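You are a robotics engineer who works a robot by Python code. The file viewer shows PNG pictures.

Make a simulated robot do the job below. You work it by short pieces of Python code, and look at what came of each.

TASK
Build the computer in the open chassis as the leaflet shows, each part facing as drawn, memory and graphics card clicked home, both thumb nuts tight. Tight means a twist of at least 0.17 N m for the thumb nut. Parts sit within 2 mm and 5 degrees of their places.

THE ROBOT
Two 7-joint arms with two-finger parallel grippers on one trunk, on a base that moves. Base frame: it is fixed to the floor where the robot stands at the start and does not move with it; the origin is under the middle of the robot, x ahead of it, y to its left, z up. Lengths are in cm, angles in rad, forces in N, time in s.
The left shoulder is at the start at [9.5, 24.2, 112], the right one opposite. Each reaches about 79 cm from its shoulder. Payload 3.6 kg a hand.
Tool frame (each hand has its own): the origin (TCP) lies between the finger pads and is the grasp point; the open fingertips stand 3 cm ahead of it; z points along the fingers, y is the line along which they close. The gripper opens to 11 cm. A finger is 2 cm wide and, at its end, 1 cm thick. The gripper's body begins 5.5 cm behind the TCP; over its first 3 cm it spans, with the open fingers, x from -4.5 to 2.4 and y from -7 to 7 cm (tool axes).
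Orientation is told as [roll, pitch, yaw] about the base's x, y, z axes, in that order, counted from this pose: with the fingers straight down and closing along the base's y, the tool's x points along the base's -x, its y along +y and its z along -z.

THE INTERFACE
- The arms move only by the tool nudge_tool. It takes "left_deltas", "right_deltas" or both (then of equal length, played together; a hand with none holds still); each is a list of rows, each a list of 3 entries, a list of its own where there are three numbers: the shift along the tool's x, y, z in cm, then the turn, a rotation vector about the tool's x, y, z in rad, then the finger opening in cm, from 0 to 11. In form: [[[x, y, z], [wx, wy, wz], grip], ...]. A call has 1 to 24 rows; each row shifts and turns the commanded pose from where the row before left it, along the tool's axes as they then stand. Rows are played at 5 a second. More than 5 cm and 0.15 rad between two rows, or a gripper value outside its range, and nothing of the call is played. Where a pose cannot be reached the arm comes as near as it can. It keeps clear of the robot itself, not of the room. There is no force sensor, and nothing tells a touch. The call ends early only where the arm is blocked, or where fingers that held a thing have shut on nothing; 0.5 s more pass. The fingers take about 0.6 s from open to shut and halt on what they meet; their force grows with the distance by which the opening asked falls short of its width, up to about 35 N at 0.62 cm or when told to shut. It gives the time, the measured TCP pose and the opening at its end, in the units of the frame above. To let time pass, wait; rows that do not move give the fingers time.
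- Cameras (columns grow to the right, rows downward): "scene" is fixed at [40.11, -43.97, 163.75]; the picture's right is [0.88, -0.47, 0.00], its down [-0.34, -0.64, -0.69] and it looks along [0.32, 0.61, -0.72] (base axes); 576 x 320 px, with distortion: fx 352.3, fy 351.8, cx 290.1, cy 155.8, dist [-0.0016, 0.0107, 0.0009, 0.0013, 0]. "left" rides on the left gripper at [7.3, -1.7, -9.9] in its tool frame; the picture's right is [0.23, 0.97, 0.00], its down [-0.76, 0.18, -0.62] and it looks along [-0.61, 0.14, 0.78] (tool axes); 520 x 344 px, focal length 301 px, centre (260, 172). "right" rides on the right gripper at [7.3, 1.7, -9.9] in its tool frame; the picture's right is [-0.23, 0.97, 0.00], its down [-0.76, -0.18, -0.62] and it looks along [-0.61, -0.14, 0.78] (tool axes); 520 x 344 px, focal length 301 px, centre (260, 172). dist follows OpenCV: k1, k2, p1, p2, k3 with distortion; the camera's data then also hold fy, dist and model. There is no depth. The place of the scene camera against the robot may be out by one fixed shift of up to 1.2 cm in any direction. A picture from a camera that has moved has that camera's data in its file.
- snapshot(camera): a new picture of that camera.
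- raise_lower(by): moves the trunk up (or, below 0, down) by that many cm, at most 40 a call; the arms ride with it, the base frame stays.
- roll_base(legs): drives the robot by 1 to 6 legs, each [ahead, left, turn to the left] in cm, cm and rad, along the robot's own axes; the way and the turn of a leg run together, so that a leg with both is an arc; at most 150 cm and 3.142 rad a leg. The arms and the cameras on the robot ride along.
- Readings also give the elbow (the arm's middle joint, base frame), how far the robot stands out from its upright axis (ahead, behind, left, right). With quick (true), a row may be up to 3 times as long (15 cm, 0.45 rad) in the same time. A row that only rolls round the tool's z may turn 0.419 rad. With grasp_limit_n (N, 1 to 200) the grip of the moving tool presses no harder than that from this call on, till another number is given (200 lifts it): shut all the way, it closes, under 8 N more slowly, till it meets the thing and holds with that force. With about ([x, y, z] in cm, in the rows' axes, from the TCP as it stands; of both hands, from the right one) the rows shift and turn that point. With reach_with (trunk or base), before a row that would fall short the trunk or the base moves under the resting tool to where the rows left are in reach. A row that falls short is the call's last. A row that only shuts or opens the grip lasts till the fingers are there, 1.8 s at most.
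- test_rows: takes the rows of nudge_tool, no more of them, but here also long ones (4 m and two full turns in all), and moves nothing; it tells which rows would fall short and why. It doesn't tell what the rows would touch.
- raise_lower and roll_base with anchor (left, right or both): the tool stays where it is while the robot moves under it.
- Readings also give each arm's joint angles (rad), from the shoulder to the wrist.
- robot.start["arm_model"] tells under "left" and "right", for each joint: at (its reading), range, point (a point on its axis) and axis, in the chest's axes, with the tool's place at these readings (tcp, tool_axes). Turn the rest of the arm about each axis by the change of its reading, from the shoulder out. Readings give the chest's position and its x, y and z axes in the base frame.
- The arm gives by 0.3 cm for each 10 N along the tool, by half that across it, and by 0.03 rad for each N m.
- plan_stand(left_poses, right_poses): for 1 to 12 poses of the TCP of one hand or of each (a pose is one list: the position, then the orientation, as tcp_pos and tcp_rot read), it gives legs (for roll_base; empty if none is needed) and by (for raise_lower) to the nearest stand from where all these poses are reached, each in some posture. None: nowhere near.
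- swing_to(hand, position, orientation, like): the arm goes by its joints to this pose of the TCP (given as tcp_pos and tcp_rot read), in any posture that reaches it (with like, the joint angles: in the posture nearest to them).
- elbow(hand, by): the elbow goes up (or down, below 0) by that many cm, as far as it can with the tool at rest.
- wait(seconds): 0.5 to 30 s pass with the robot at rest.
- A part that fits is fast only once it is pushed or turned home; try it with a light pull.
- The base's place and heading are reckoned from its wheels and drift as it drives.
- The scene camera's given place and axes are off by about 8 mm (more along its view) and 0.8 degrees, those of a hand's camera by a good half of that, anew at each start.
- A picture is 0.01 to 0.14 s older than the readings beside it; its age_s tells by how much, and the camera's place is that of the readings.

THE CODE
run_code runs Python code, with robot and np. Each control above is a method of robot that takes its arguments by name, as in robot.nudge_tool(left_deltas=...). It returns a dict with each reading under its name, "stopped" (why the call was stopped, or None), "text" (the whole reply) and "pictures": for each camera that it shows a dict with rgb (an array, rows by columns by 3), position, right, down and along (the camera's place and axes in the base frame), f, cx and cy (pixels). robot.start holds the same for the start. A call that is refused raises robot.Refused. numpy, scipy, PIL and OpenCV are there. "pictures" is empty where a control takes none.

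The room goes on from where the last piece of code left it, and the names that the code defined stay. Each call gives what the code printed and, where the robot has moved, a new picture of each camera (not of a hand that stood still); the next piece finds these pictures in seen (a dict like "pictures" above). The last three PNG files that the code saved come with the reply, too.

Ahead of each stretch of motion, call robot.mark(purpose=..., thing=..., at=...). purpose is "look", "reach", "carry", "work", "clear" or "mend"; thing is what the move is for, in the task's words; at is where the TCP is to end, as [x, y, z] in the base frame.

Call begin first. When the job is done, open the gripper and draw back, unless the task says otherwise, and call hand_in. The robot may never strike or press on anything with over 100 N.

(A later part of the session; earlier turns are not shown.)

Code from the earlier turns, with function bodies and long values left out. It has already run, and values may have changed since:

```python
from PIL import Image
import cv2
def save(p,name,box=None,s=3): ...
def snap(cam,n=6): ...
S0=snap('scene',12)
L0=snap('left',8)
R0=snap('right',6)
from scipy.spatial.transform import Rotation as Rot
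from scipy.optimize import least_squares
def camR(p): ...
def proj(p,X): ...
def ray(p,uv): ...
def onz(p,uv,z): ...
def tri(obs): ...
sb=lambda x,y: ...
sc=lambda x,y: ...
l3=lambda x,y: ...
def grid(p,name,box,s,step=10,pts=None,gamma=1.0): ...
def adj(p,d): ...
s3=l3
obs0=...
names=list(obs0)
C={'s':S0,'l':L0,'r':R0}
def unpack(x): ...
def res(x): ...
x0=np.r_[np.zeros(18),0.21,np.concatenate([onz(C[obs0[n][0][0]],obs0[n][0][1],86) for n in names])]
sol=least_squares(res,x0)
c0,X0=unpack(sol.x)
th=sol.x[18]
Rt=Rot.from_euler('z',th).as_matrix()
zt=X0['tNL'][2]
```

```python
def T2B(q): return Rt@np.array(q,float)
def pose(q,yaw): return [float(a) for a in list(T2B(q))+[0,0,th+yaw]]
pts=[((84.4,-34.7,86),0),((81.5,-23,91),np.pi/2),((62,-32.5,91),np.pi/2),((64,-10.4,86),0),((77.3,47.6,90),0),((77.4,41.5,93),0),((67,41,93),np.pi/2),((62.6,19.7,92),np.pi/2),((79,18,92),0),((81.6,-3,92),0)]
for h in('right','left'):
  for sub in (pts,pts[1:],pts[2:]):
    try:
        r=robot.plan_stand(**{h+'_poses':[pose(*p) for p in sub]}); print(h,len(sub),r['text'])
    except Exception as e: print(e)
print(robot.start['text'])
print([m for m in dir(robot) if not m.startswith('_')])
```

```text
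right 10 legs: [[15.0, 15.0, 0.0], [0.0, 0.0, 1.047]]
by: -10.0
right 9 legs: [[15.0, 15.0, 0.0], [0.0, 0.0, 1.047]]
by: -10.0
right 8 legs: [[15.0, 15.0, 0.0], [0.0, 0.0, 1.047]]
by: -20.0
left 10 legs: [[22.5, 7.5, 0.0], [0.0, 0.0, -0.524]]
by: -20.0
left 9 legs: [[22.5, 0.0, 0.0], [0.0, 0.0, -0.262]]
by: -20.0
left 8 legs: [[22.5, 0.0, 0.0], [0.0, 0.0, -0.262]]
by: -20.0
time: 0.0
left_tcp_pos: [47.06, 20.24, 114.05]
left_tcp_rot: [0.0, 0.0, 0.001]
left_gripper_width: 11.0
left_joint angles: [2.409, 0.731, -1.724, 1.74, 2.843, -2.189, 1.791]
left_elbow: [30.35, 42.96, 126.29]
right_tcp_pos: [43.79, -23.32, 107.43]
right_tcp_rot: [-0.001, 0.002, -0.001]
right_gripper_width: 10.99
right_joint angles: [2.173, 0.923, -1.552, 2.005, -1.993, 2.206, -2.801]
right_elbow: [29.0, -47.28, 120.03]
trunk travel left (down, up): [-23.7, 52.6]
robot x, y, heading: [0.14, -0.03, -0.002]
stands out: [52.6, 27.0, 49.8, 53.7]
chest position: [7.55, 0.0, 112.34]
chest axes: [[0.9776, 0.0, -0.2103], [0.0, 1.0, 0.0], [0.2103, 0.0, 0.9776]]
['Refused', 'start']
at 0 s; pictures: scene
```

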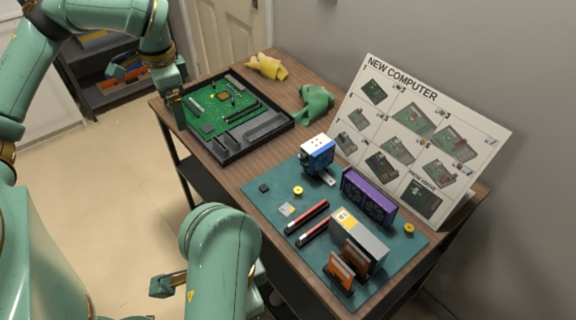

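```python
AM=robot.start['arm_model']
R0tool=np.diag([-1.,1,-1])
def rpy2R(r): return Rot.from_euler('xyz',r).as_matrix()@R0tool
def R2rpy(R): return Rot.from_matrix(R@R0tool.T).as_euler('xyz')
def orth(R): U,_,V=np.linalg.svd(R); return U@V
def fkc(h,q):
    m=AM[h]; R=np.eye(3); t=np.zeros(3); P=[];A=[]
    for i in range(7):
        a=np.array(m['axis'][i]);a/=np.linalg.norm(a);p=np.array(m['point'][i])
        P.append(R@p+t);A.append(R@a)
        Ri=Rot.from_rotvec(a*(q[i]-m['at'][i])).as_matrix()
        t=R@(p-Ri@p)+t; R=R@Ri
    return R@np.array(m['tcp'])+t,R@orth(np.array(m['tool_axes']).T),np.array(P),np.array(A)
def ikc(h,p,R,q0,it=60):
    q=np.array(q0,float)
    for i in range(it):
        x,Rr,P,A=fkc(h,q); e=np.r_[(p-x)/30,Rot.from_matrix(R@Rr.T).as_rotvec()]
        if np.linalg.norm(e)<1e-4: break
        J=np.vstack([np.cross(A,x-P).T/30,A.T]); dq=J.T@np.linalg.solve(J@J.T+1e-3*np.eye(6),e)
        q+=dq*min(1,0.3/np.abs(dq).max())
    return q,np.linalg.norm(e)
for q in [(100,0,100),(105,10,105),(110,10,105),(120,10,105)]:
    r=robot.plan_stand(right_poses=[pose(q,0)]); print(q,r['text'].replace('\n',' '), Rt.T@np.r_[r['legs'][0][:2],0] if r.get('legs') else None)
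Rc0=np.array(robot.start['chest axes']).T; pc0=np.array(robot.start['chest position'])
seq=[((64,-10.4,86),-180),((77.4,41.7,87),0),((66,-20,87),-180),((77,30,88),-180),((80,-5,91),-180),((77.3,47.6,90),-180),((84.4,-34.7,86),-120),((77.3,35.6,90),-20),((62,-32.5,91),-90),((62.6,19.7,92),-90),((81.5,-23,91),-90),((67,41,93),-90)]
for ub,vb,rel in [(22,21,.55),(22,17,.7),(18,12,.85)]:
    Rb=Rot.from_euler('z',rel).as_matrix(); Rc=Rb@Rc0; pc=Rb@pc0+[ub,vb,0]
    q=np.array(AM['right']['at']); cur=Rc@fkc('right',q)[0]+pc; cy=rel; print(ub,vb,rel,cur)
    for p,y in seq:
        y=np.radians(y)
        for s in np.linspace(0,1,15)[1:]:
            pp=cur+(np.array(p)-cur)*s; q,e=ikc('right',Rc.T@(pp-pc),Rc.T@rpy2R([0,0,cy+(y-cy)*s]),q)
        cur=np.array(p,float);cy=y; print('  ',p,np.degrees(y),q,round(e,3),Rc@fkc('right',q)[2][3]+pc)
```

```text
(100, 0, 100) legs: [[30.0, 0.0, 0.0], [0.0, 0.0, 1.047]] by: -10.0 [29.397 -5.984  0.   ]
(105, 10, 105) legs: [[30.0, 0.0, 0.0], [0.0, 0.0, 1.571]] by: 0.0 [29.397 -5.984  0.   ]
(110, 10, 105) legs: None by: None None
(120, 10, 105) legs: None by: None None
22 21 0.55 [ 71.331  24.009 107.647]
   (64, -10.4, 86) -180.0 [ 1.926  2.317 -1.915  2.395 -2.37   1.789  0.099] 0.0 [ 39.572 -25.626 108.231]
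   (77.4, 41.7, 87) 0.0 [ 1.911  0.336 -1.983  1.342 -1.785  1.475 -2.072] 0.0 [ 72.51   14.518 114.697]
   (66, -20, 87) -180.0 [ 2.075  2.41  -1.834  2.101 -2.446  1.989 -0.391] 0.0 [ 37.451 -24.787 105.071]
   (77, 30, 88) -180.0 [ 2.185  0.613 -2.298  1.77  -1.647  1.234  1.174] 0.0 [ 72.771   4.816 120.677]
   (80, -5, 91) -180.0 [ 2.821  1.875 -2.45   1.94  -2.574  2.245 -0.083] 0.0 [ 56.903 -21.517 104.287]
   (77.3, 47.6, 90) -180.0 [ 4.565  3.062 -4.099  1.062 -3.069  2.357  0.448] 0.0 [ 68.212  20.866 102.546]
   (84.4, -34.7, 86) -119.99999999999999 [ 3.615  1.484 -4.034  0.718 -1.444  1.474 -1.92 ] 0.0 [ 60.43  -20.477 112.852]
   (77.3, 35.6, 90) -20.0 [ 2.2    0.43  -2.297  1.597 -1.494  1.245 -1.673] 0.0 [ 71.912  10.328 122.069]
   (62, -32.5, 91) -90.0 [ 4.139  0.709 -4.829  1.771 -1.275  1.03  -2.205] 0.0 [ 41.098 -22.055 127.097]
   (62.6, 19.7, 92) -90.0 [ 2.558  0.839 -2.485  2.499 -1.804  1.198  0.051] 0.0 [ 69.063  -4.327 125.829]
   (81.5, -23, 91) -90.0 [ 3.79   1.141 -4.187  1.489 -1.435  1.276 -1.888] 0.0 [ 55.315 -21.429 122.257]
   (67, 41, 93) -90.0 [ 2.23   0.282 -2.135  1.741 -1.54   1.307 -0.146] 0.0 [ 70.106  14.743 123.829]
22 17 0.7 [ 70.328  27.347 107.647]
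   (64, -10.4, 86) -180.0 [ 1.955  2.539 -1.911  2.471 -2.439  1.86   0.071] 0.0 [ 39.585 -25.875 106.841]
   (77.4, 41.7, 87) 0.0 [ 1.958  0.452 -2.058  1.395 -1.736  1.424 -1.99 ] 0.0 [ 74.241  14.609 115.721]
   (66, -20, 87) -180.0 [ 2.108  2.634 -1.776  2.179 -2.545  2.098 -0.458] 0.0 [ 37.55  -24.571 103.088]
   (77, 30, 88) -180.0 [ 4.279  2.377 -3.997  1.827 -2.892  2.421  0.607] 0.0 [73.255  2.404 99.04 ]
   (80, -5, 91) -180.0 [ 2.547  2.029 -2.124  2.035 -2.654  2.338 -0.098] 0.0 [ 57.938 -22.342 102.828]
   (77.3, 47.6, 90) -180.0 [ 4.564  2.922 -4.104  1.118 -3.008  2.346  0.535] 0.0 [ 70.279  20.237 102.603]
   (84.4, -34.7, 86) -119.99999999999999 [ 3.967  1.276 -4.71   0.933 -1.07   1.251 -1.859] 0.0 [ 61.802 -21.214 117.08 ]
   (77.3, 35.6, 90) -20.0 [ 4.467  2.507 -4.145  1.65  -2.817  2.374 -2.126] 0.0 [ 74.207   7.77  101.639]
   (62, -32.5, 91) -90.0 [ 2.093  2.713 -1.525  1.844 -2.63   2.282 -2.603] 0.0 [ 35.031 -24.028 103.761]
   (62.6, 19.7, 92) -90.0 [ 4.016  2.217 -3.738  2.543 -3.072  2.909 -0.891] 0.0 [71.108 -4.52  97.597]
   (81.5, -23, 91) -90.0 [ 2.365  2.154 -1.802  1.602 -2.741  2.328 -2.287] 0.0 [ 53.378 -24.249 103.234]
   (67, 41, 93) -90.0 [ 4.486  2.743 -4.139  1.766 -3.059  2.682 -0.834] 0.0 [ 72.219  14.818 100.775]
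18 12 0.85 [ 64.239  29.453 107.647]
   (64, -10.4, 86) -180.0 [ 1.992  2.579 -1.896  2.431 -2.461  1.908  0.117] 0.0 [ 40.669 -27.544 105.855]
   (77.4, 41.7, 87) 0.0 [ 1.945  0.542 -2.087  1.228 -1.694  1.446 -2.11 ] 0.0 [ 71.259  14.904 115.094]
   (66, -20, 87) -180.0 [ 2.12   2.69  -1.747  2.156 -2.571  2.126 -0.409] 0.0 [ 37.968 -26.429 102.583]
   (77, 30, 88) -180.0 [ 4.25   2.293 -3.906  1.697 -2.87   2.374  0.569] 0.0 [71.25   2.547 99.771]
   (80, -5, 91) -180.0 [ 2.471  2.07  -2.021  1.951 -2.665  2.333 -0.09 ] 0.0 [ 58.011 -22.483 102.946]
   (77.3, 47.6, 90) -180.0 [ 2.014  0.271 -2.307  0.898 -1.363  1.454  0.861] 0.0 [ 67.075  21.735 117.105]
   (84.4, -34.7, 86) -119.99999999999999 [ 4.119  1.248 -4.947  0.861 -0.977  1.262 -1.872] 0.0 [ 61.658 -21.11  116.683]
   (77.3, 35.6, 90) -20.0 [ 4.459  2.417 -4.079  1.508 -2.81   2.333 -2.185] 0.0 [ 71.809   7.969 102.317]
   (62, -32.5, 91) -90.0 [ 2.095  2.794 -1.494  1.854 -2.652  2.303 -2.546] 0.0 [ 34.57  -25.979 103.434]
   (62.6, 19.7, 92) -90.0 [ 3.881  2.141 -3.546  2.442 -3.055  2.862 -0.931] 0.0 [69.103 -5.31  97.928]
   (81.5, -23, 91) -90.0 [ 2.324  2.21  -1.725  1.544 -2.77   2.337 -2.273] 0.0 [ 53.429 -24.832 103.155]
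   (67, 41, 93) -90.0 [ 4.475  2.633 -4.057  1.644 -3.065  2.644 -0.902] 0.0 [ 69.662  14.242 101.246]
at 0 s; pictures: scene
```

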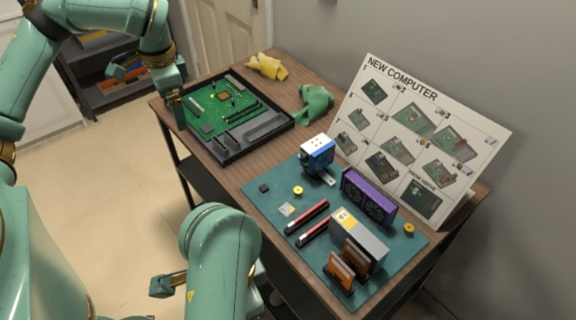

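```python
for u in (92,96,100,104):
  for v in (0,25):
    r=robot.plan_stand(right_poses=[pose((u,v-24,95),-1.5)],left_poses=[pose((u-5,v+24,95),0)]); print(u,v,r['text'].replace('\n',' '), Rt.T@np.r_[r['legs'][0][:2],0] if r.get('legs') else None)
print(Rt.T@onz(c0['r'],l3(783,95),0), Rt.T@onz(c0['s'],(96,121),0))
print(T2B((26,25,0)))
```

```text
92 0 legs: [[30.0, 0.0, 0.0], [0.0, 0.0, 0.262]] by: -10.0 [29.397 -5.984  0.   ]
92 25 legs: [[22.5, 37.5, 0.0], [0.0, 0.0, 0.262]] by: -10.0 [29.528 32.259  0.   ]
96 0 legs: [[30.0, 0.0, 0.0], [0.0, 0.0, 0.262]] by: -10.0 [29.397 -5.984  0.   ]
96 25 legs: [[22.5, 37.5, 0.0], [0.0, 0.0, 0.262]] by: -10.0 [29.528 32.259  0.   ]
100 0 legs: [[30.0, 0.0, 0.0], [0.0, 0.0, 0.262]] by: -10.0 [29.397 -5.984  0.   ]
100 25 legs: [[22.5, 37.5, 0.0], [0.0, 0.0, 0.262]] by: -10.0 [29.528 32.259  0.   ]
104 0 legs: None by: None None
104 25 legs: None by: None None
[ 56.996 -40.475   0.   ] [ 44.353 171.742   0.   ]
[20.491 29.684  0.   ]
at 0 s; pictures: scene
```

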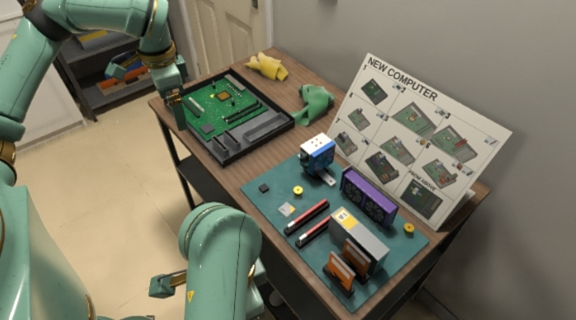

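```python
LOG=[]
def show(r):
    LOG.append({k:v for k,v in r.items() if k!='pictures'}); print(r['text'])
robot.mark(purpose='reach',thing='parts on the mat and chassis (working stand)',at=[70.7,26.3,107.5])
r=robot.roll_base(legs=[[27.0,26.0,0.403]]); show(r)
```

```text
time: 4.2
left_tcp_pos: [55.88, 67.27, 113.89]
left_tcp_rot: [0.001, 0.002, 0.406]
left_gripper_width: 11.0
left_joint angles: [2.409, 0.73, -1.724, 1.738, 2.845, -2.189, 1.791]
left_elbow: [31.46, 81.62, 126.35]
right_tcp_pos: [69.9, 26.08, 107.52]
right_tcp_rot: [0.0, 0.002, 0.405]
right_gripper_width: 10.99
right_joint angles: [2.173, 0.923, -1.552, 2.005, -1.993, 2.206, -2.801]
right_elbow: [65.93, -1.95, 120.12]
trunk travel left (down, up): [-23.7, 52.6]
robot x, y, heading: [20.4, 29.76, 0.404]
stands out: [52.6, 31.0, 49.7, 53.7]
chest position: [27.52, 33.06, 112.3]
chest axes: [[0.8985, 0.3852, -0.2104], [-0.394, 0.9191, 0.0003], [0.1935, 0.0827, 0.9776]]
at 4 s; pictures: scene, right, left
```

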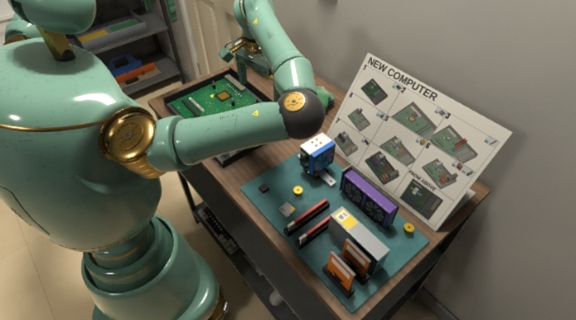

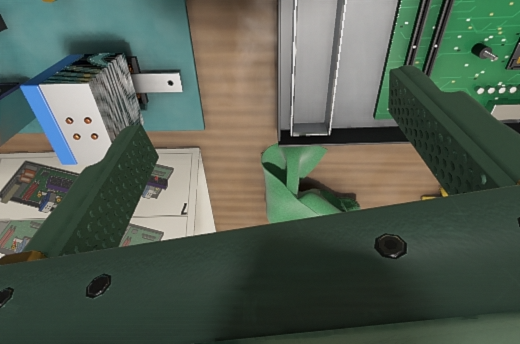

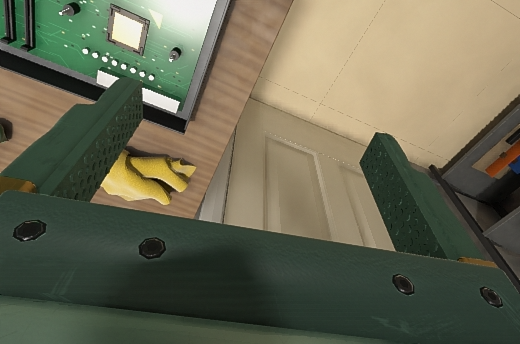

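```python
V={}
last=r
def keep(name,cam,n=5):
    p=snap(cam,n); p['cam']=cam; p['rd']={k:v for k,v in last.items() if k not in('pictures','text')}; V[name]=p; return p
keep('r1','right');keep('l1','left');keep('s1','scene')
def fkb(h,rd):
    x,R,P,A=fkc(h,rd[h+'_joint angles']); Rc=orth(np.array(rd['chest axes']).T); return Rc@x+rd['chest position'],Rc@R
for h,p,rd in [('right',R0,robot.start),('right',V['r1'],r),('right',seen['right'],r),('left',L0,robot.start),('left',V['l1'],r)]:
    R=rpy2R(rd[h+'_tcp_rot']); x,Rf=fkb(h,rd)
    print(h,p['position'],R.T@(p['position']-rd[h+'_tcp_pos']),Rot.from_matrix(R.T@orth(camR(p))).as_rotvec(),'| fk',Rf.T@(p['position']-x),Rot.from_matrix(Rf.T@orth(camR(p))).as_rotvec())
print(robot.snapshot(camera='right')['text'])
grid(V['r1'],'a.png',(0,0,260,260),5,20)
grid(V['r1'],'b.png',(260,0,520,170),5,20)
grid(V['l1'],'c.png',(0,0,260,170),5,20)
import os; print(os.listdir('.'))
```

```text
right [ 36.48 -21.54 117.59] [  7.332   1.763 -10.147] [-0.479 -0.603  1.724] | fk [ 7.175  1.687 -9.92 ] [-0.477 -0.602  1.724]
right [ 62.5  24.7 117.6] [  7.365   1.647 -10.065] [-0.478 -0.604  1.724] | fk [ 7.249  1.763 -9.979] [-0.476 -0.602  1.723]
right [ 62.5  24.7 117.6] [  7.365   1.647 -10.065] [-0.478 -0.604  1.724] | fk [ 7.249  1.763 -9.979] [-0.476 -0.602  1.723]
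left [ 39.74  18.47 124.04] [ 7.322 -1.763 -9.99 ] [-0.566 -0.451  1.288] | fk [ 7.182 -1.816 -9.968] [-0.565 -0.448  1.288]
left [ 49.86  62.77 124.06] [  7.328  -1.747 -10.157] [-0.568 -0.451  1.287] | fk [ 7.156 -1.754 -9.99 ] [-0.568 -0.447  1.288]
taken
['now.json', '.link', '.new', 'a.png', '.mark', 'c.png', '.shown', 'printed.txt', 'pics', 'b.png']
at 4 s; pictures: a.png, b.png, c.png
```

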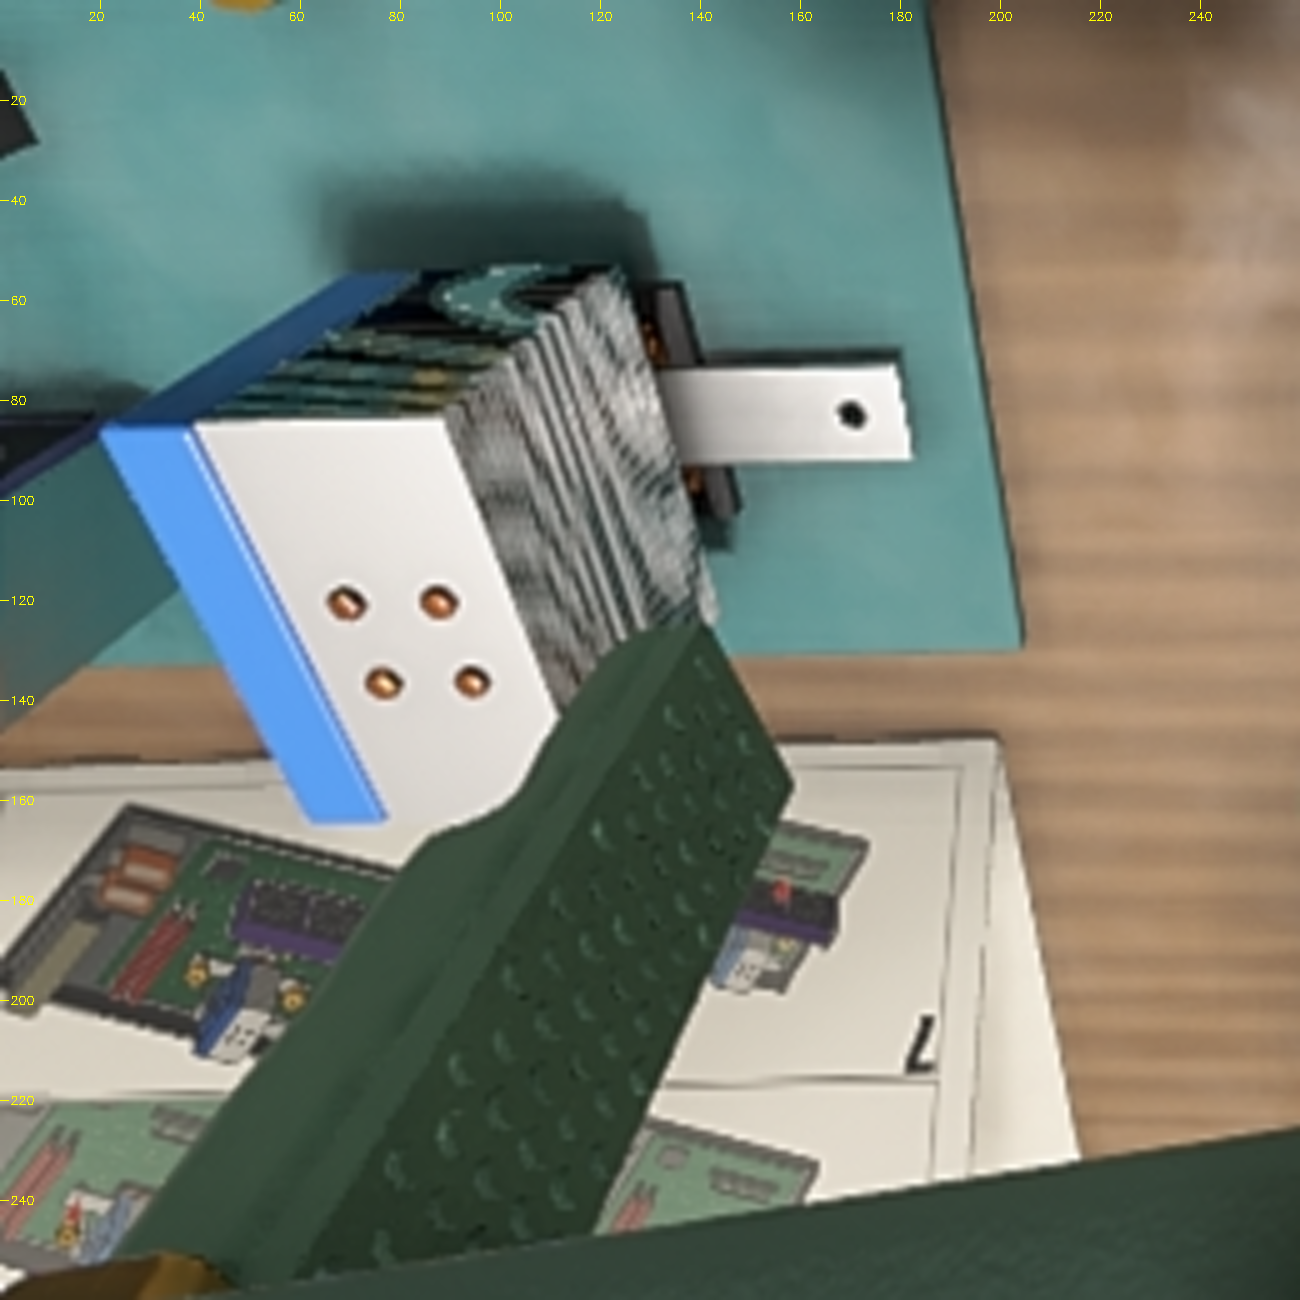

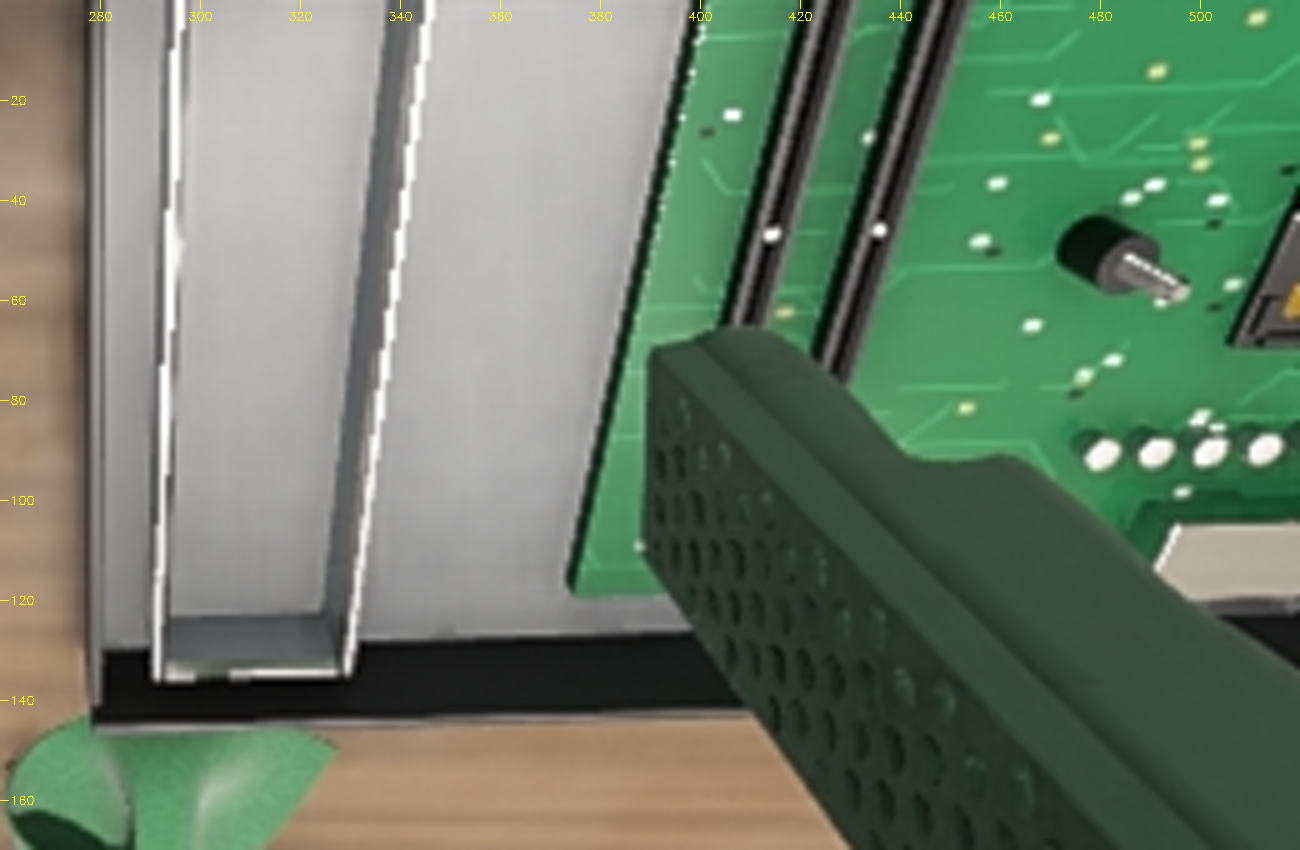

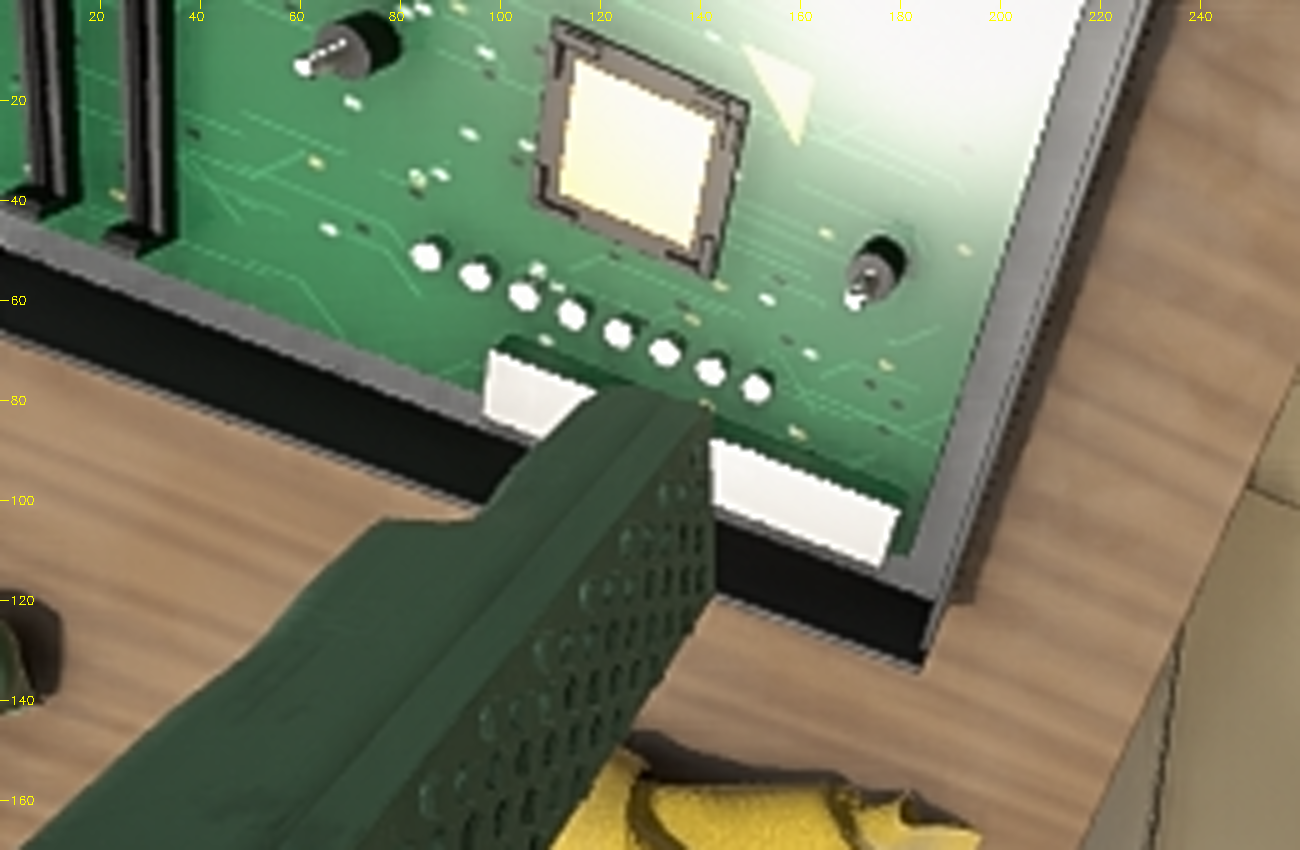

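```python
from scipy.spatial.transform import Slerp
CAMOFF={'right':np.array([7.3,1.7,-9.95]),'left':np.array([7.3,-1.7,-9.95])}
CAMROT={'right':Rot.from_rotvec([-0.478,-0.603,1.724]).as_matrix(),'left':Rot.from_rotvec([-0.567,-0.450,1.288]).as_matrix()}
def toolFromCam(h,p):
    R=orth(camR(p))@CAMROT[h].T; return p['position']-R@CAMOFF[h],R
CMD={'right':list(toolFromCam('right',V['r1']))+[11.],'left':list(toolFromCam('left',V['l1']))+[11.]}
def path(h,wps,n=None,step=4.0,rstep=0.13,rnd=3.0,ease=True,zroll=0.3):
    # wps: list of (p,R,grip); None = interpolate / keep
    P=[np.array(CMD[h][0],float)]+[np.array(w[0],float) for w in wps]
    Rs=[CMD[h][1]];G=[CMD[h][2]]
    for w in wps: Rs.append(w[1] if w[1] is not None else Rs[-1]); G.append(w[2] if len(w)>2 and w[2] is not None else G[-1])
    d=[]
    for i in range(len(wps)):
        rv=Rot.from_matrix(Rs[i].T@Rs[i+1]).as_rotvec(); rs=zroll if np.hypot(rv[0],rv[1])<1e-6 else rstep
        d.append(max(np.linalg.norm(P[i+1]-P[i])/step,np.linalg.norm(rv)/rs,1e-3))
    s=np.r_[0,np.cumsum(d)]; tot=s[-1]
    if n is None: n=int(np.ceil(tot+(1.5 if ease and tot>1 else 0)))
    w=np.ones(n)
    if ease and n>=3: w[0]=w[-1]=0.45
    if ease and n>=5: w[1]=w[-2]=0.85
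    t=np.cumsum(w)/w.sum()*tot; t[-1]=tot
    P=np.array(P); f=lambda a:np.array([np.interp(a,s,P[:,k]) for k in range(3)]).T
    sl=Slerp(s,Rot.from_matrix(Rs)); out=[]
    for a in t:
        hw=min(rnd/step,a,tot-a); out.append((f(np.linspace(a-hw,a+hw,9)).mean(0),sl(min(a,tot)).as_matrix(),float(np.interp(a,s,G))))
    return out
def rows(h,ps):
    p,R=CMD[h][0],CMD[h][1]; o=[]
    for q,Q,g in ps:
        rv=Rot.from_matrix(R.T@Q).as_rotvec(); rv[np.abs(rv)<1e-7]=0
        o.append([[float(a) for a in R.T@(q-p)],[float(a) for a in rv],float(g)]); p,R=q,Q
    return o
HIST=[]
def play(verbose=True,kw={},**ps):
    global last
    n=max(len(v) for v in ps.values())
    for i in range(0,n,24):
        a={h+'_deltas':rows(h,v[i:i+24]) for h,v in ps.items()}
        r=robot.nudge_tool(**a,**kw); last=r; LOG.append({k:v for k,v in r.items() if k!='pictures'})
        for h,v in ps.items():
            CMD[h]=list(v[i:i+24][-1]); pc=r['pictures'].get(h)
            e=np.array(r[h+'_tcp_pos'])-CMD[h][0]; er=Rot.from_matrix(rpy2R(r[h+'_tcp_rot'])@CMD[h][1].T).as_rotvec()
            if pc is not None:
                x,R=toolFromCam(h,pc); ec=x-CMD[h][0]; erc=Rot.from_matrix(R@CMD[h][1].T).as_rotvec()
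            else: ec=erc=np.zeros(3)
            HIST.append((h,list(CMD[h]),e,er,ec,erc))
            if verbose: print(h,'t',r['time'],'cmdT',Rt.T@CMD[h][0],'e',Rt.T@e,Rt.T@er,'ecam',Rt.T@ec,Rt.T@erc,'w',r[h+'_gripper_width'],'q',r[h+'_joint angles'],'elb',Rt.T@r[h+'_elbow'],'chz',r['chest position'][2])
        if r['stopped']: print('STOPPED',r['text']); return r
    return r
def go(wps,h='right',kw={},verbose=True,**k): return play(verbose=verbose,kw=kw,**{h:path(h,wps,**k)})
def test(wps,h='right',**k):
    ps=path(h,wps,**k); print(len(ps),'rows',robot.test_rows(**{h+'_deltas':rows(h,ps[:24])})['text'])
def keep(name,cam='right',n=4):
    p=snap(cam,n); p['cam']=cam; p['rd']={k:v for k,v in last.items() if k not in('pictures','text')}; p['cmd']=list(CMD.get(cam,[])); V[name]=p; return p
V['r1']['cmd']=list(CMD['right']);V['l1']['cmd']=list(CMD['left'])
def RT(yaw,pitch=0): return rpy2R([0,np.radians(pitch),th+np.radians(yaw)])
def onv(p,uv,v):
    o,d=ray(p,uv);o=Rt.T@o;d=Rt.T@d; return o+d*(v-o[1])/d[1]
TL=onv(c0['s'],l3(1104,158),2.6);TR=onv(c0['s'],l3(1538,398),-39.4);print(TL,TR)
def vcam(h,p,R):
    Rc=R@CAMROT[h]; return dict(position=p+R@CAMOFF[h],right=Rc[:,0],down=Rc[:,1],along=Rc[:,2],f=301.4,cx=260,cy=172)
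def leaf(a,b): # a across 0..1400, b down 0..1100
    top=(TL+TR)/2; q=top+(np.array([90.4,0,82.3])-top)*b/1100; q[1]=2.6-42*a/1400; return T2B(q)
pp=[leaf(680,290),leaf(1140,290),leaf(1230,620),leaf(1330,470),leaf(700,900),leaf(1140,930),leaf(1270,900)]
for p,y,pi in [((82,-22,106),0,-25),((83,-22,105),0,-30),((80,-21,107),0,-27)]:
    c=vcam('right',T2B(p),RT(y,pi)); print(Rt.T@c['position'],proj(c,pp).round().tolist(),np.linalg.norm(pp-c['position'],axis=1))
test([(T2B((77,-3,108)),RT(-8,-14)),(T2B((83,-22,105)),RT(0,-30))])
test([(T2B((77,-3,108)),RT(-8,-14)),(T2B((83,-16,105)),RT(-20,-30))])
test([(T2B((59,62,100)),RT(-60,-22))],h='left')
c=vcam('left',T2B((59,62,100)),RT(-60,-22)); print(Rt.T@c['position'],proj(c,[T2B(q) for q in[(77,48,87),(77,35,87),(62,20,87),(67,47,84),(85,18,84),(70,30,84)]]))
```

```text
[104.576   2.6   108.924] [105.76  -39.4   108.052]
[ 71.179 -20.3   111.933] [[335.0, 204.0], [207.0, 224.0], [167.0, 147.0], [150.0, 189.0], [300.0, 42.0], [175.0, 64.0], [143.0, 80.0]] [31.923 33.772 34.44  35.627 33.197 35.28  36.462]
[ 71.703 -20.3   109.967] [[334.0, 193.0], [202.0, 215.0], [158.0, 136.0], [141.0, 180.0], [297.0, 21.0], [163.0, 46.0], [129.0, 63.0]] [30.838 32.748 33.042 34.451 31.392 33.552 34.827]
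[ 68.978 -19.3   112.551] [[322.0, 196.0], [204.0, 215.0], [166.0, 144.0], [150.0, 183.0], [289.0, 45.0], [173.0, 65.0], [142.0, 80.0]] [34.141 36.258 36.822 38.072 35.095 37.414 38.643]
11 rows right hand would fall short: row 7, 8, 9, 10, 11 (row 7: joint 1, 7 at its end (1 is at the shoulder); short by 0.5 cm and 0.0 rad; another posture of the arm reaches the last pose; with reach_with the robot looks for a place from which the rows are in reach)
9 rows every row is in reach
12 rows every row is in reach
[ 52.28   70.24  106.491] [[299.632 171.731]
 [236.409 198.593]
 [106.702 191.206]
 [236.036 118.394]
 [218.292 219.552]
 [184.952 174.681]]
at 4 s; pictures: scene
```

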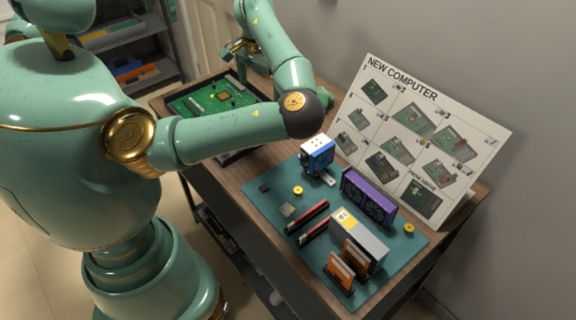

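```python
for p,y,pi in [((87,-20,103),-20,-35),((87,-19,104),-25,-33),((86,-18,104),-25,-35),((88,-21,102),-24,-36)]:
    c=vcam('right',T2B(p),RT(y,pi)); print(Rt.T@c['position'],proj(c,pp).round().tolist(),np.linalg.norm(pp-c['position'],axis=1))
    test([(T2B(p),RT(y,pi))])
c=vcam('left',T2B((60,61,100)),RT(-64,-28)); print(Rt.T@c['position'],proj(c,[T2B(q) for q in[(77,48,87),(77,35,87),(62,20,87),(67,47,84),(85,18,84),(70,30,84)]]))
test([(T2B((60,61,100)),RT(-64,-28))],h='left')
```

```text
[ 76.599 -14.405 106.963] [[373.0, 178.0], [232.0, 212.0], [176.0, 136.0], [171.0, 181.0], [293.0, -34.0], [159.0, 40.0], [135.0, 66.0]] [25.482 30.553 31.318 33.362 26.15  31.295 33.359]
11 rows every row is in reach
[ 77.258 -12.582 108.369] [[374.0, 170.0], [240.0, 209.0], [186.0, 137.0], [183.0, 181.0], [286.0, -32.0], [168.0, 47.0], [147.0, 73.0]] [25.496 31.377 32.706 34.642 27.173 32.933 35.068]
10 rows every row is in reach
[ 76.127 -11.52  107.963] [[364.0, 170.0], [238.0, 206.0], [185.0, 137.0], [183.0, 178.0], [281.0, -24.0], [167.0, 50.0], [147.0, 75.0]] [26.694 32.807 33.924 35.987 27.782 33.831 36.049]
10 rows every row is in reach
[ 77.953 -14.666 105.759] [[400.0, 179.0], [248.0, 215.0], [187.0, 137.0], [184.0, 184.0], [307.0, -53.0], [167.0, 37.0], [143.0, 66.0]] [23.898 29.122 29.784 31.951 24.341 29.673 31.822]
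11 rows every row is in reach
[ 53.599  70.246 105.358] [[317.032 145.841]
 [253.4   173.817]
 [126.507 168.034]
 [248.315  91.183]
 [237.916 193.833]
 [201.272 150.341]]
13 rows every row is in reach
at 4 s; pictures: scene
```

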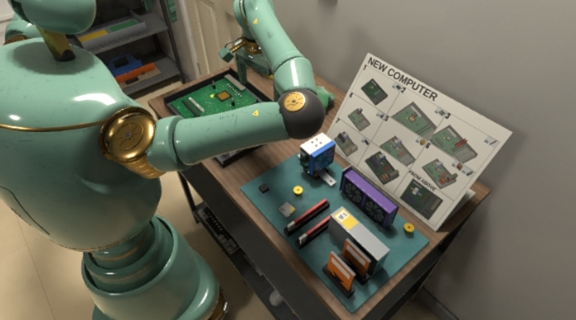

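```python
pr=path('right',[(T2B((89,-23,102)),RT(-32,-33))],n=15)
pl=path('left',[(T2B((60,61,100)),RT(-64,-28))],n=13)
print(robot.test_rows(right_deltas=rows('right',pr))['text'])
for i in (10,11,12,14):
    c=vcam('right',*pr[i][:2]); print(i,proj(c,pp).round().tolist(),np.linalg.norm(pp-c['position'],axis=1))
mid=pr[10]
robot.mark(purpose='look',thing='leaflet',at=[float(a) for a in T2B((89,-23,102))])
r=play(right=path('right',[mid],n=13),left=pl)
keep('r2');keep('l2','left')
if not r['stopped']:
    r=go([pr[-1]]); keep('r3',n=8)
save(V['r2']['rgb'][::-1,::-1],'a.png',(0,90,520,344),3)
save(V['r3']['rgb'][::-1,::-1],'b.png',(100,100,420,344),5)
```

```text
every row is in reach
10 [[328.0, 222.0], [211.0, 248.0], [169.0, 178.0], [162.0, 217.0], [263.0, 49.0], [161.0, 99.0], [141.0, 119.0]] [27.961 34.923 36.416 38.451 29.609 36.357 38.68 ]
11 [[361.0, 208.0], [233.0, 239.0], [184.0, 166.0], [180.0, 208.0], [282.0, 19.0], [173.0, 82.0], [152.0, 105.0]] [26.027 32.563 33.961 35.987 27.656 34.018 36.281]
12 [[398.0, 191.0], [254.0, 229.0], [199.0, 154.0], [196.0, 198.0], [303.0, -20.0], [183.0, 63.0], [162.0, 90.0]] [24.147 30.18  31.476 33.489 25.766 31.675 33.867]
14 [[460.0, 166.0], [283.0, 216.0], [218.0, 136.0], [217.0, 185.0], [334.0, -90.0], [193.0, 33.0], [172.0, 66.0]] [21.823 27.051 28.202 30.189 23.448 28.634 30.714]
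right t 7.2 cmdT [ 85.274 -14.619 103.368] e [ 0.145 -0.156 -0.078] [ 0.001  0.003 -0.001] ecam [0. 0. 0.] [0. 0. 0.] w 10.99 q [2.129, 1.428, -1.679, 1.819, -2.454, 1.901, -2.82] elb [ 53.327 -24.54  114.3  ] chz 112.3
left t 7.2 cmdT [ 60.  61. 100.] e [-0.017  0.155 -0.16 ] [ 0.004 -0.002 -0.003] ecam [0. 0. 0.] [0. 0. 0.] w 11.0 q [1.637, 1.452, -1.241, 2.234, 2.377, -1.557, -0.094] elb [ 30.856  82.503 112.01 ] chz 112.3
right t 8.6 cmdT [ 89. -23. 102.] e [ 0.02  -0.008 -0.02 ] [-0.001 -0.     0.004] ecam [0. 0. 0.] [0. 0. 0.] w 10.99 q [2.037, 1.461, -1.662, 1.625, -2.489, 1.651, -2.707] elb [ 52.621 -25.202 112.95 ] chz 112.3
at 9 s; pictures: scene, right, left, a.png, b.png
```

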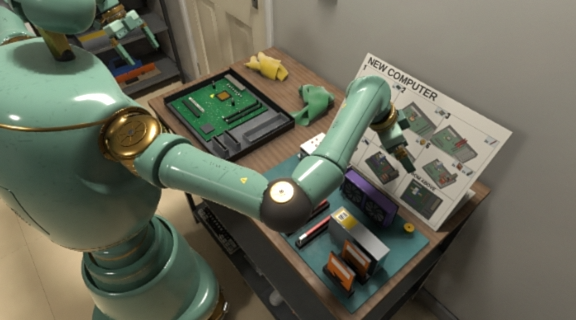

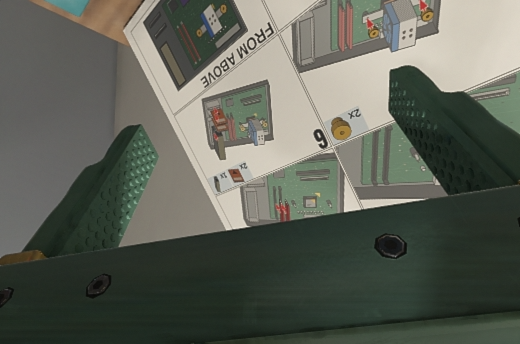

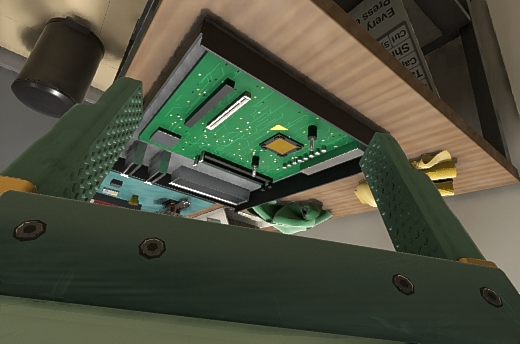

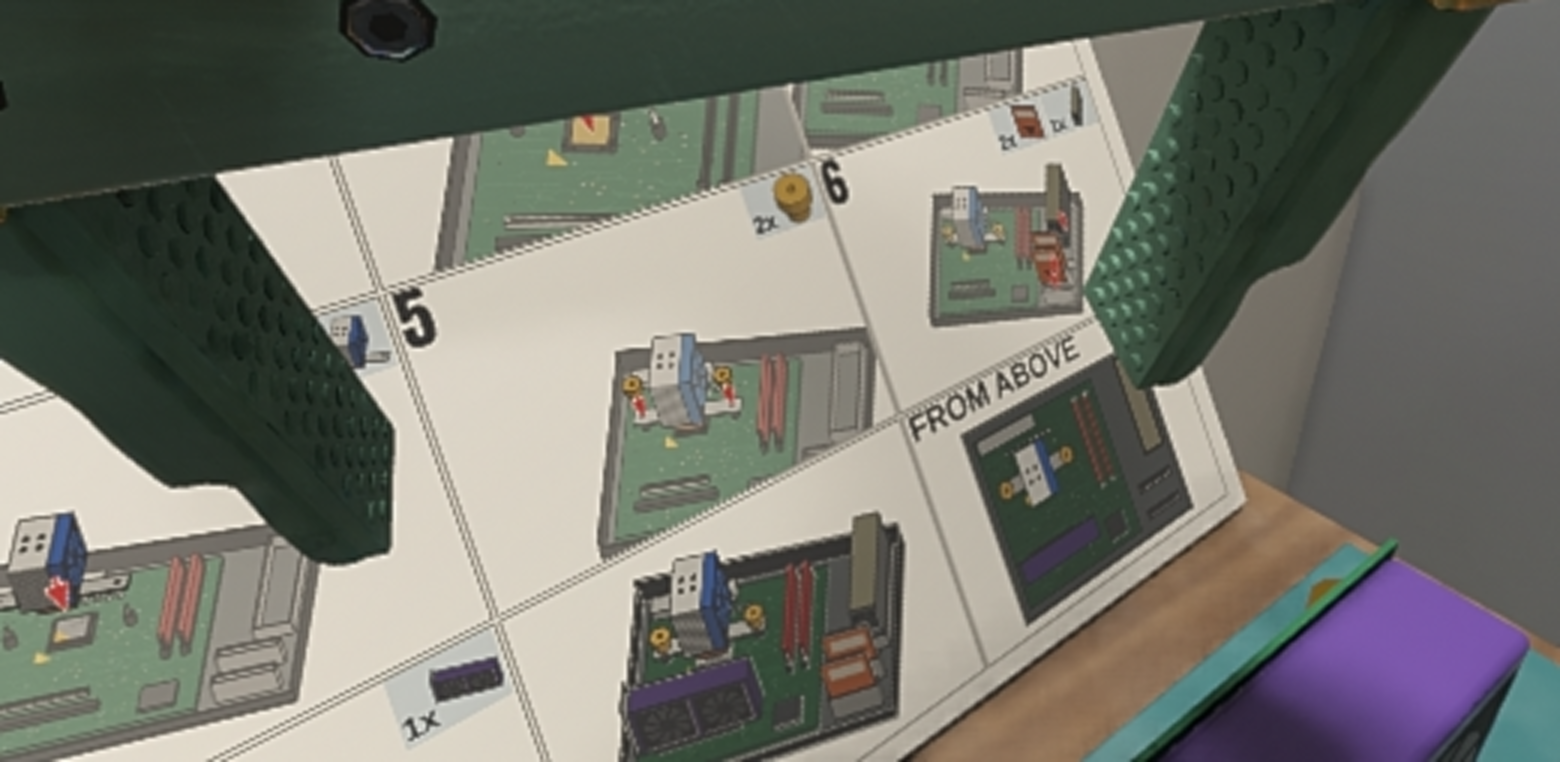

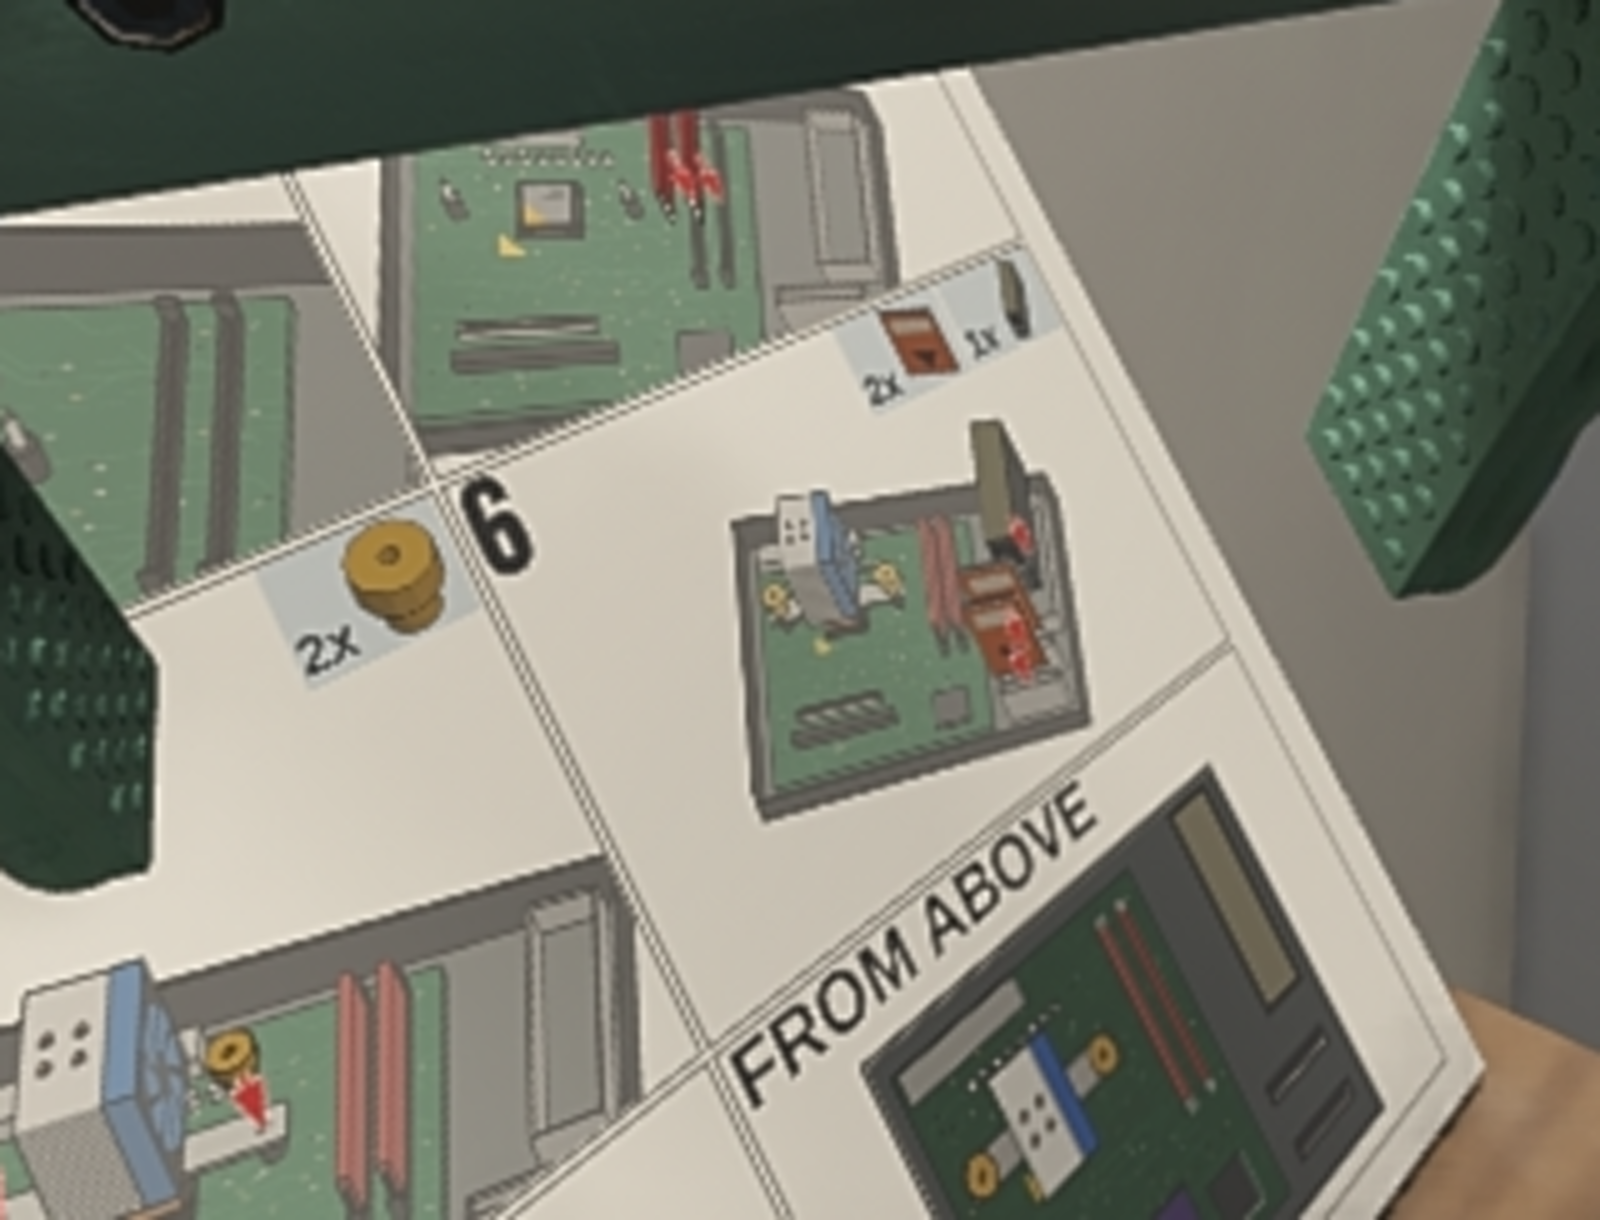

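```python
keep('r3',n=14)
a=V['r2']['rgb'][::-1,::-1]; b=V['r3']['rgb'][::-1,::-1]
grid(a,'a.png',(200,250,320,344),12,0,gamma=0.6)
grid(b,'b.png',(260,140,330,250),12,0,gamma=0.6)
grid(V['l2']['rgb'][::-1,::-1],'c.png',(140,120,440,340),5,0,gamma=0.8)
for k in('r1','r2','r3','l2'):
    p=V[k];x,R=toolFromCam(p['cam'],p); print(k,Rt.T@(x-p['cmd'][0]),Rt.T@Rot.from_matrix(R@p['cmd'][1].T).as_rotvec())
```

```text
r1 [0. 0. 0.] [0. 0. 0.]
r2 [ 0.082 -0.017 -0.088] [0.004 0.004 0.001]
r3 [ 0.057 -0.015  0.033] [0.002 0.001 0.005]
l2 [-0.051  0.11  -0.106] [ 0.004  0.    -0.005]
at 9 s; pictures: a.png, b.png, c.png
```

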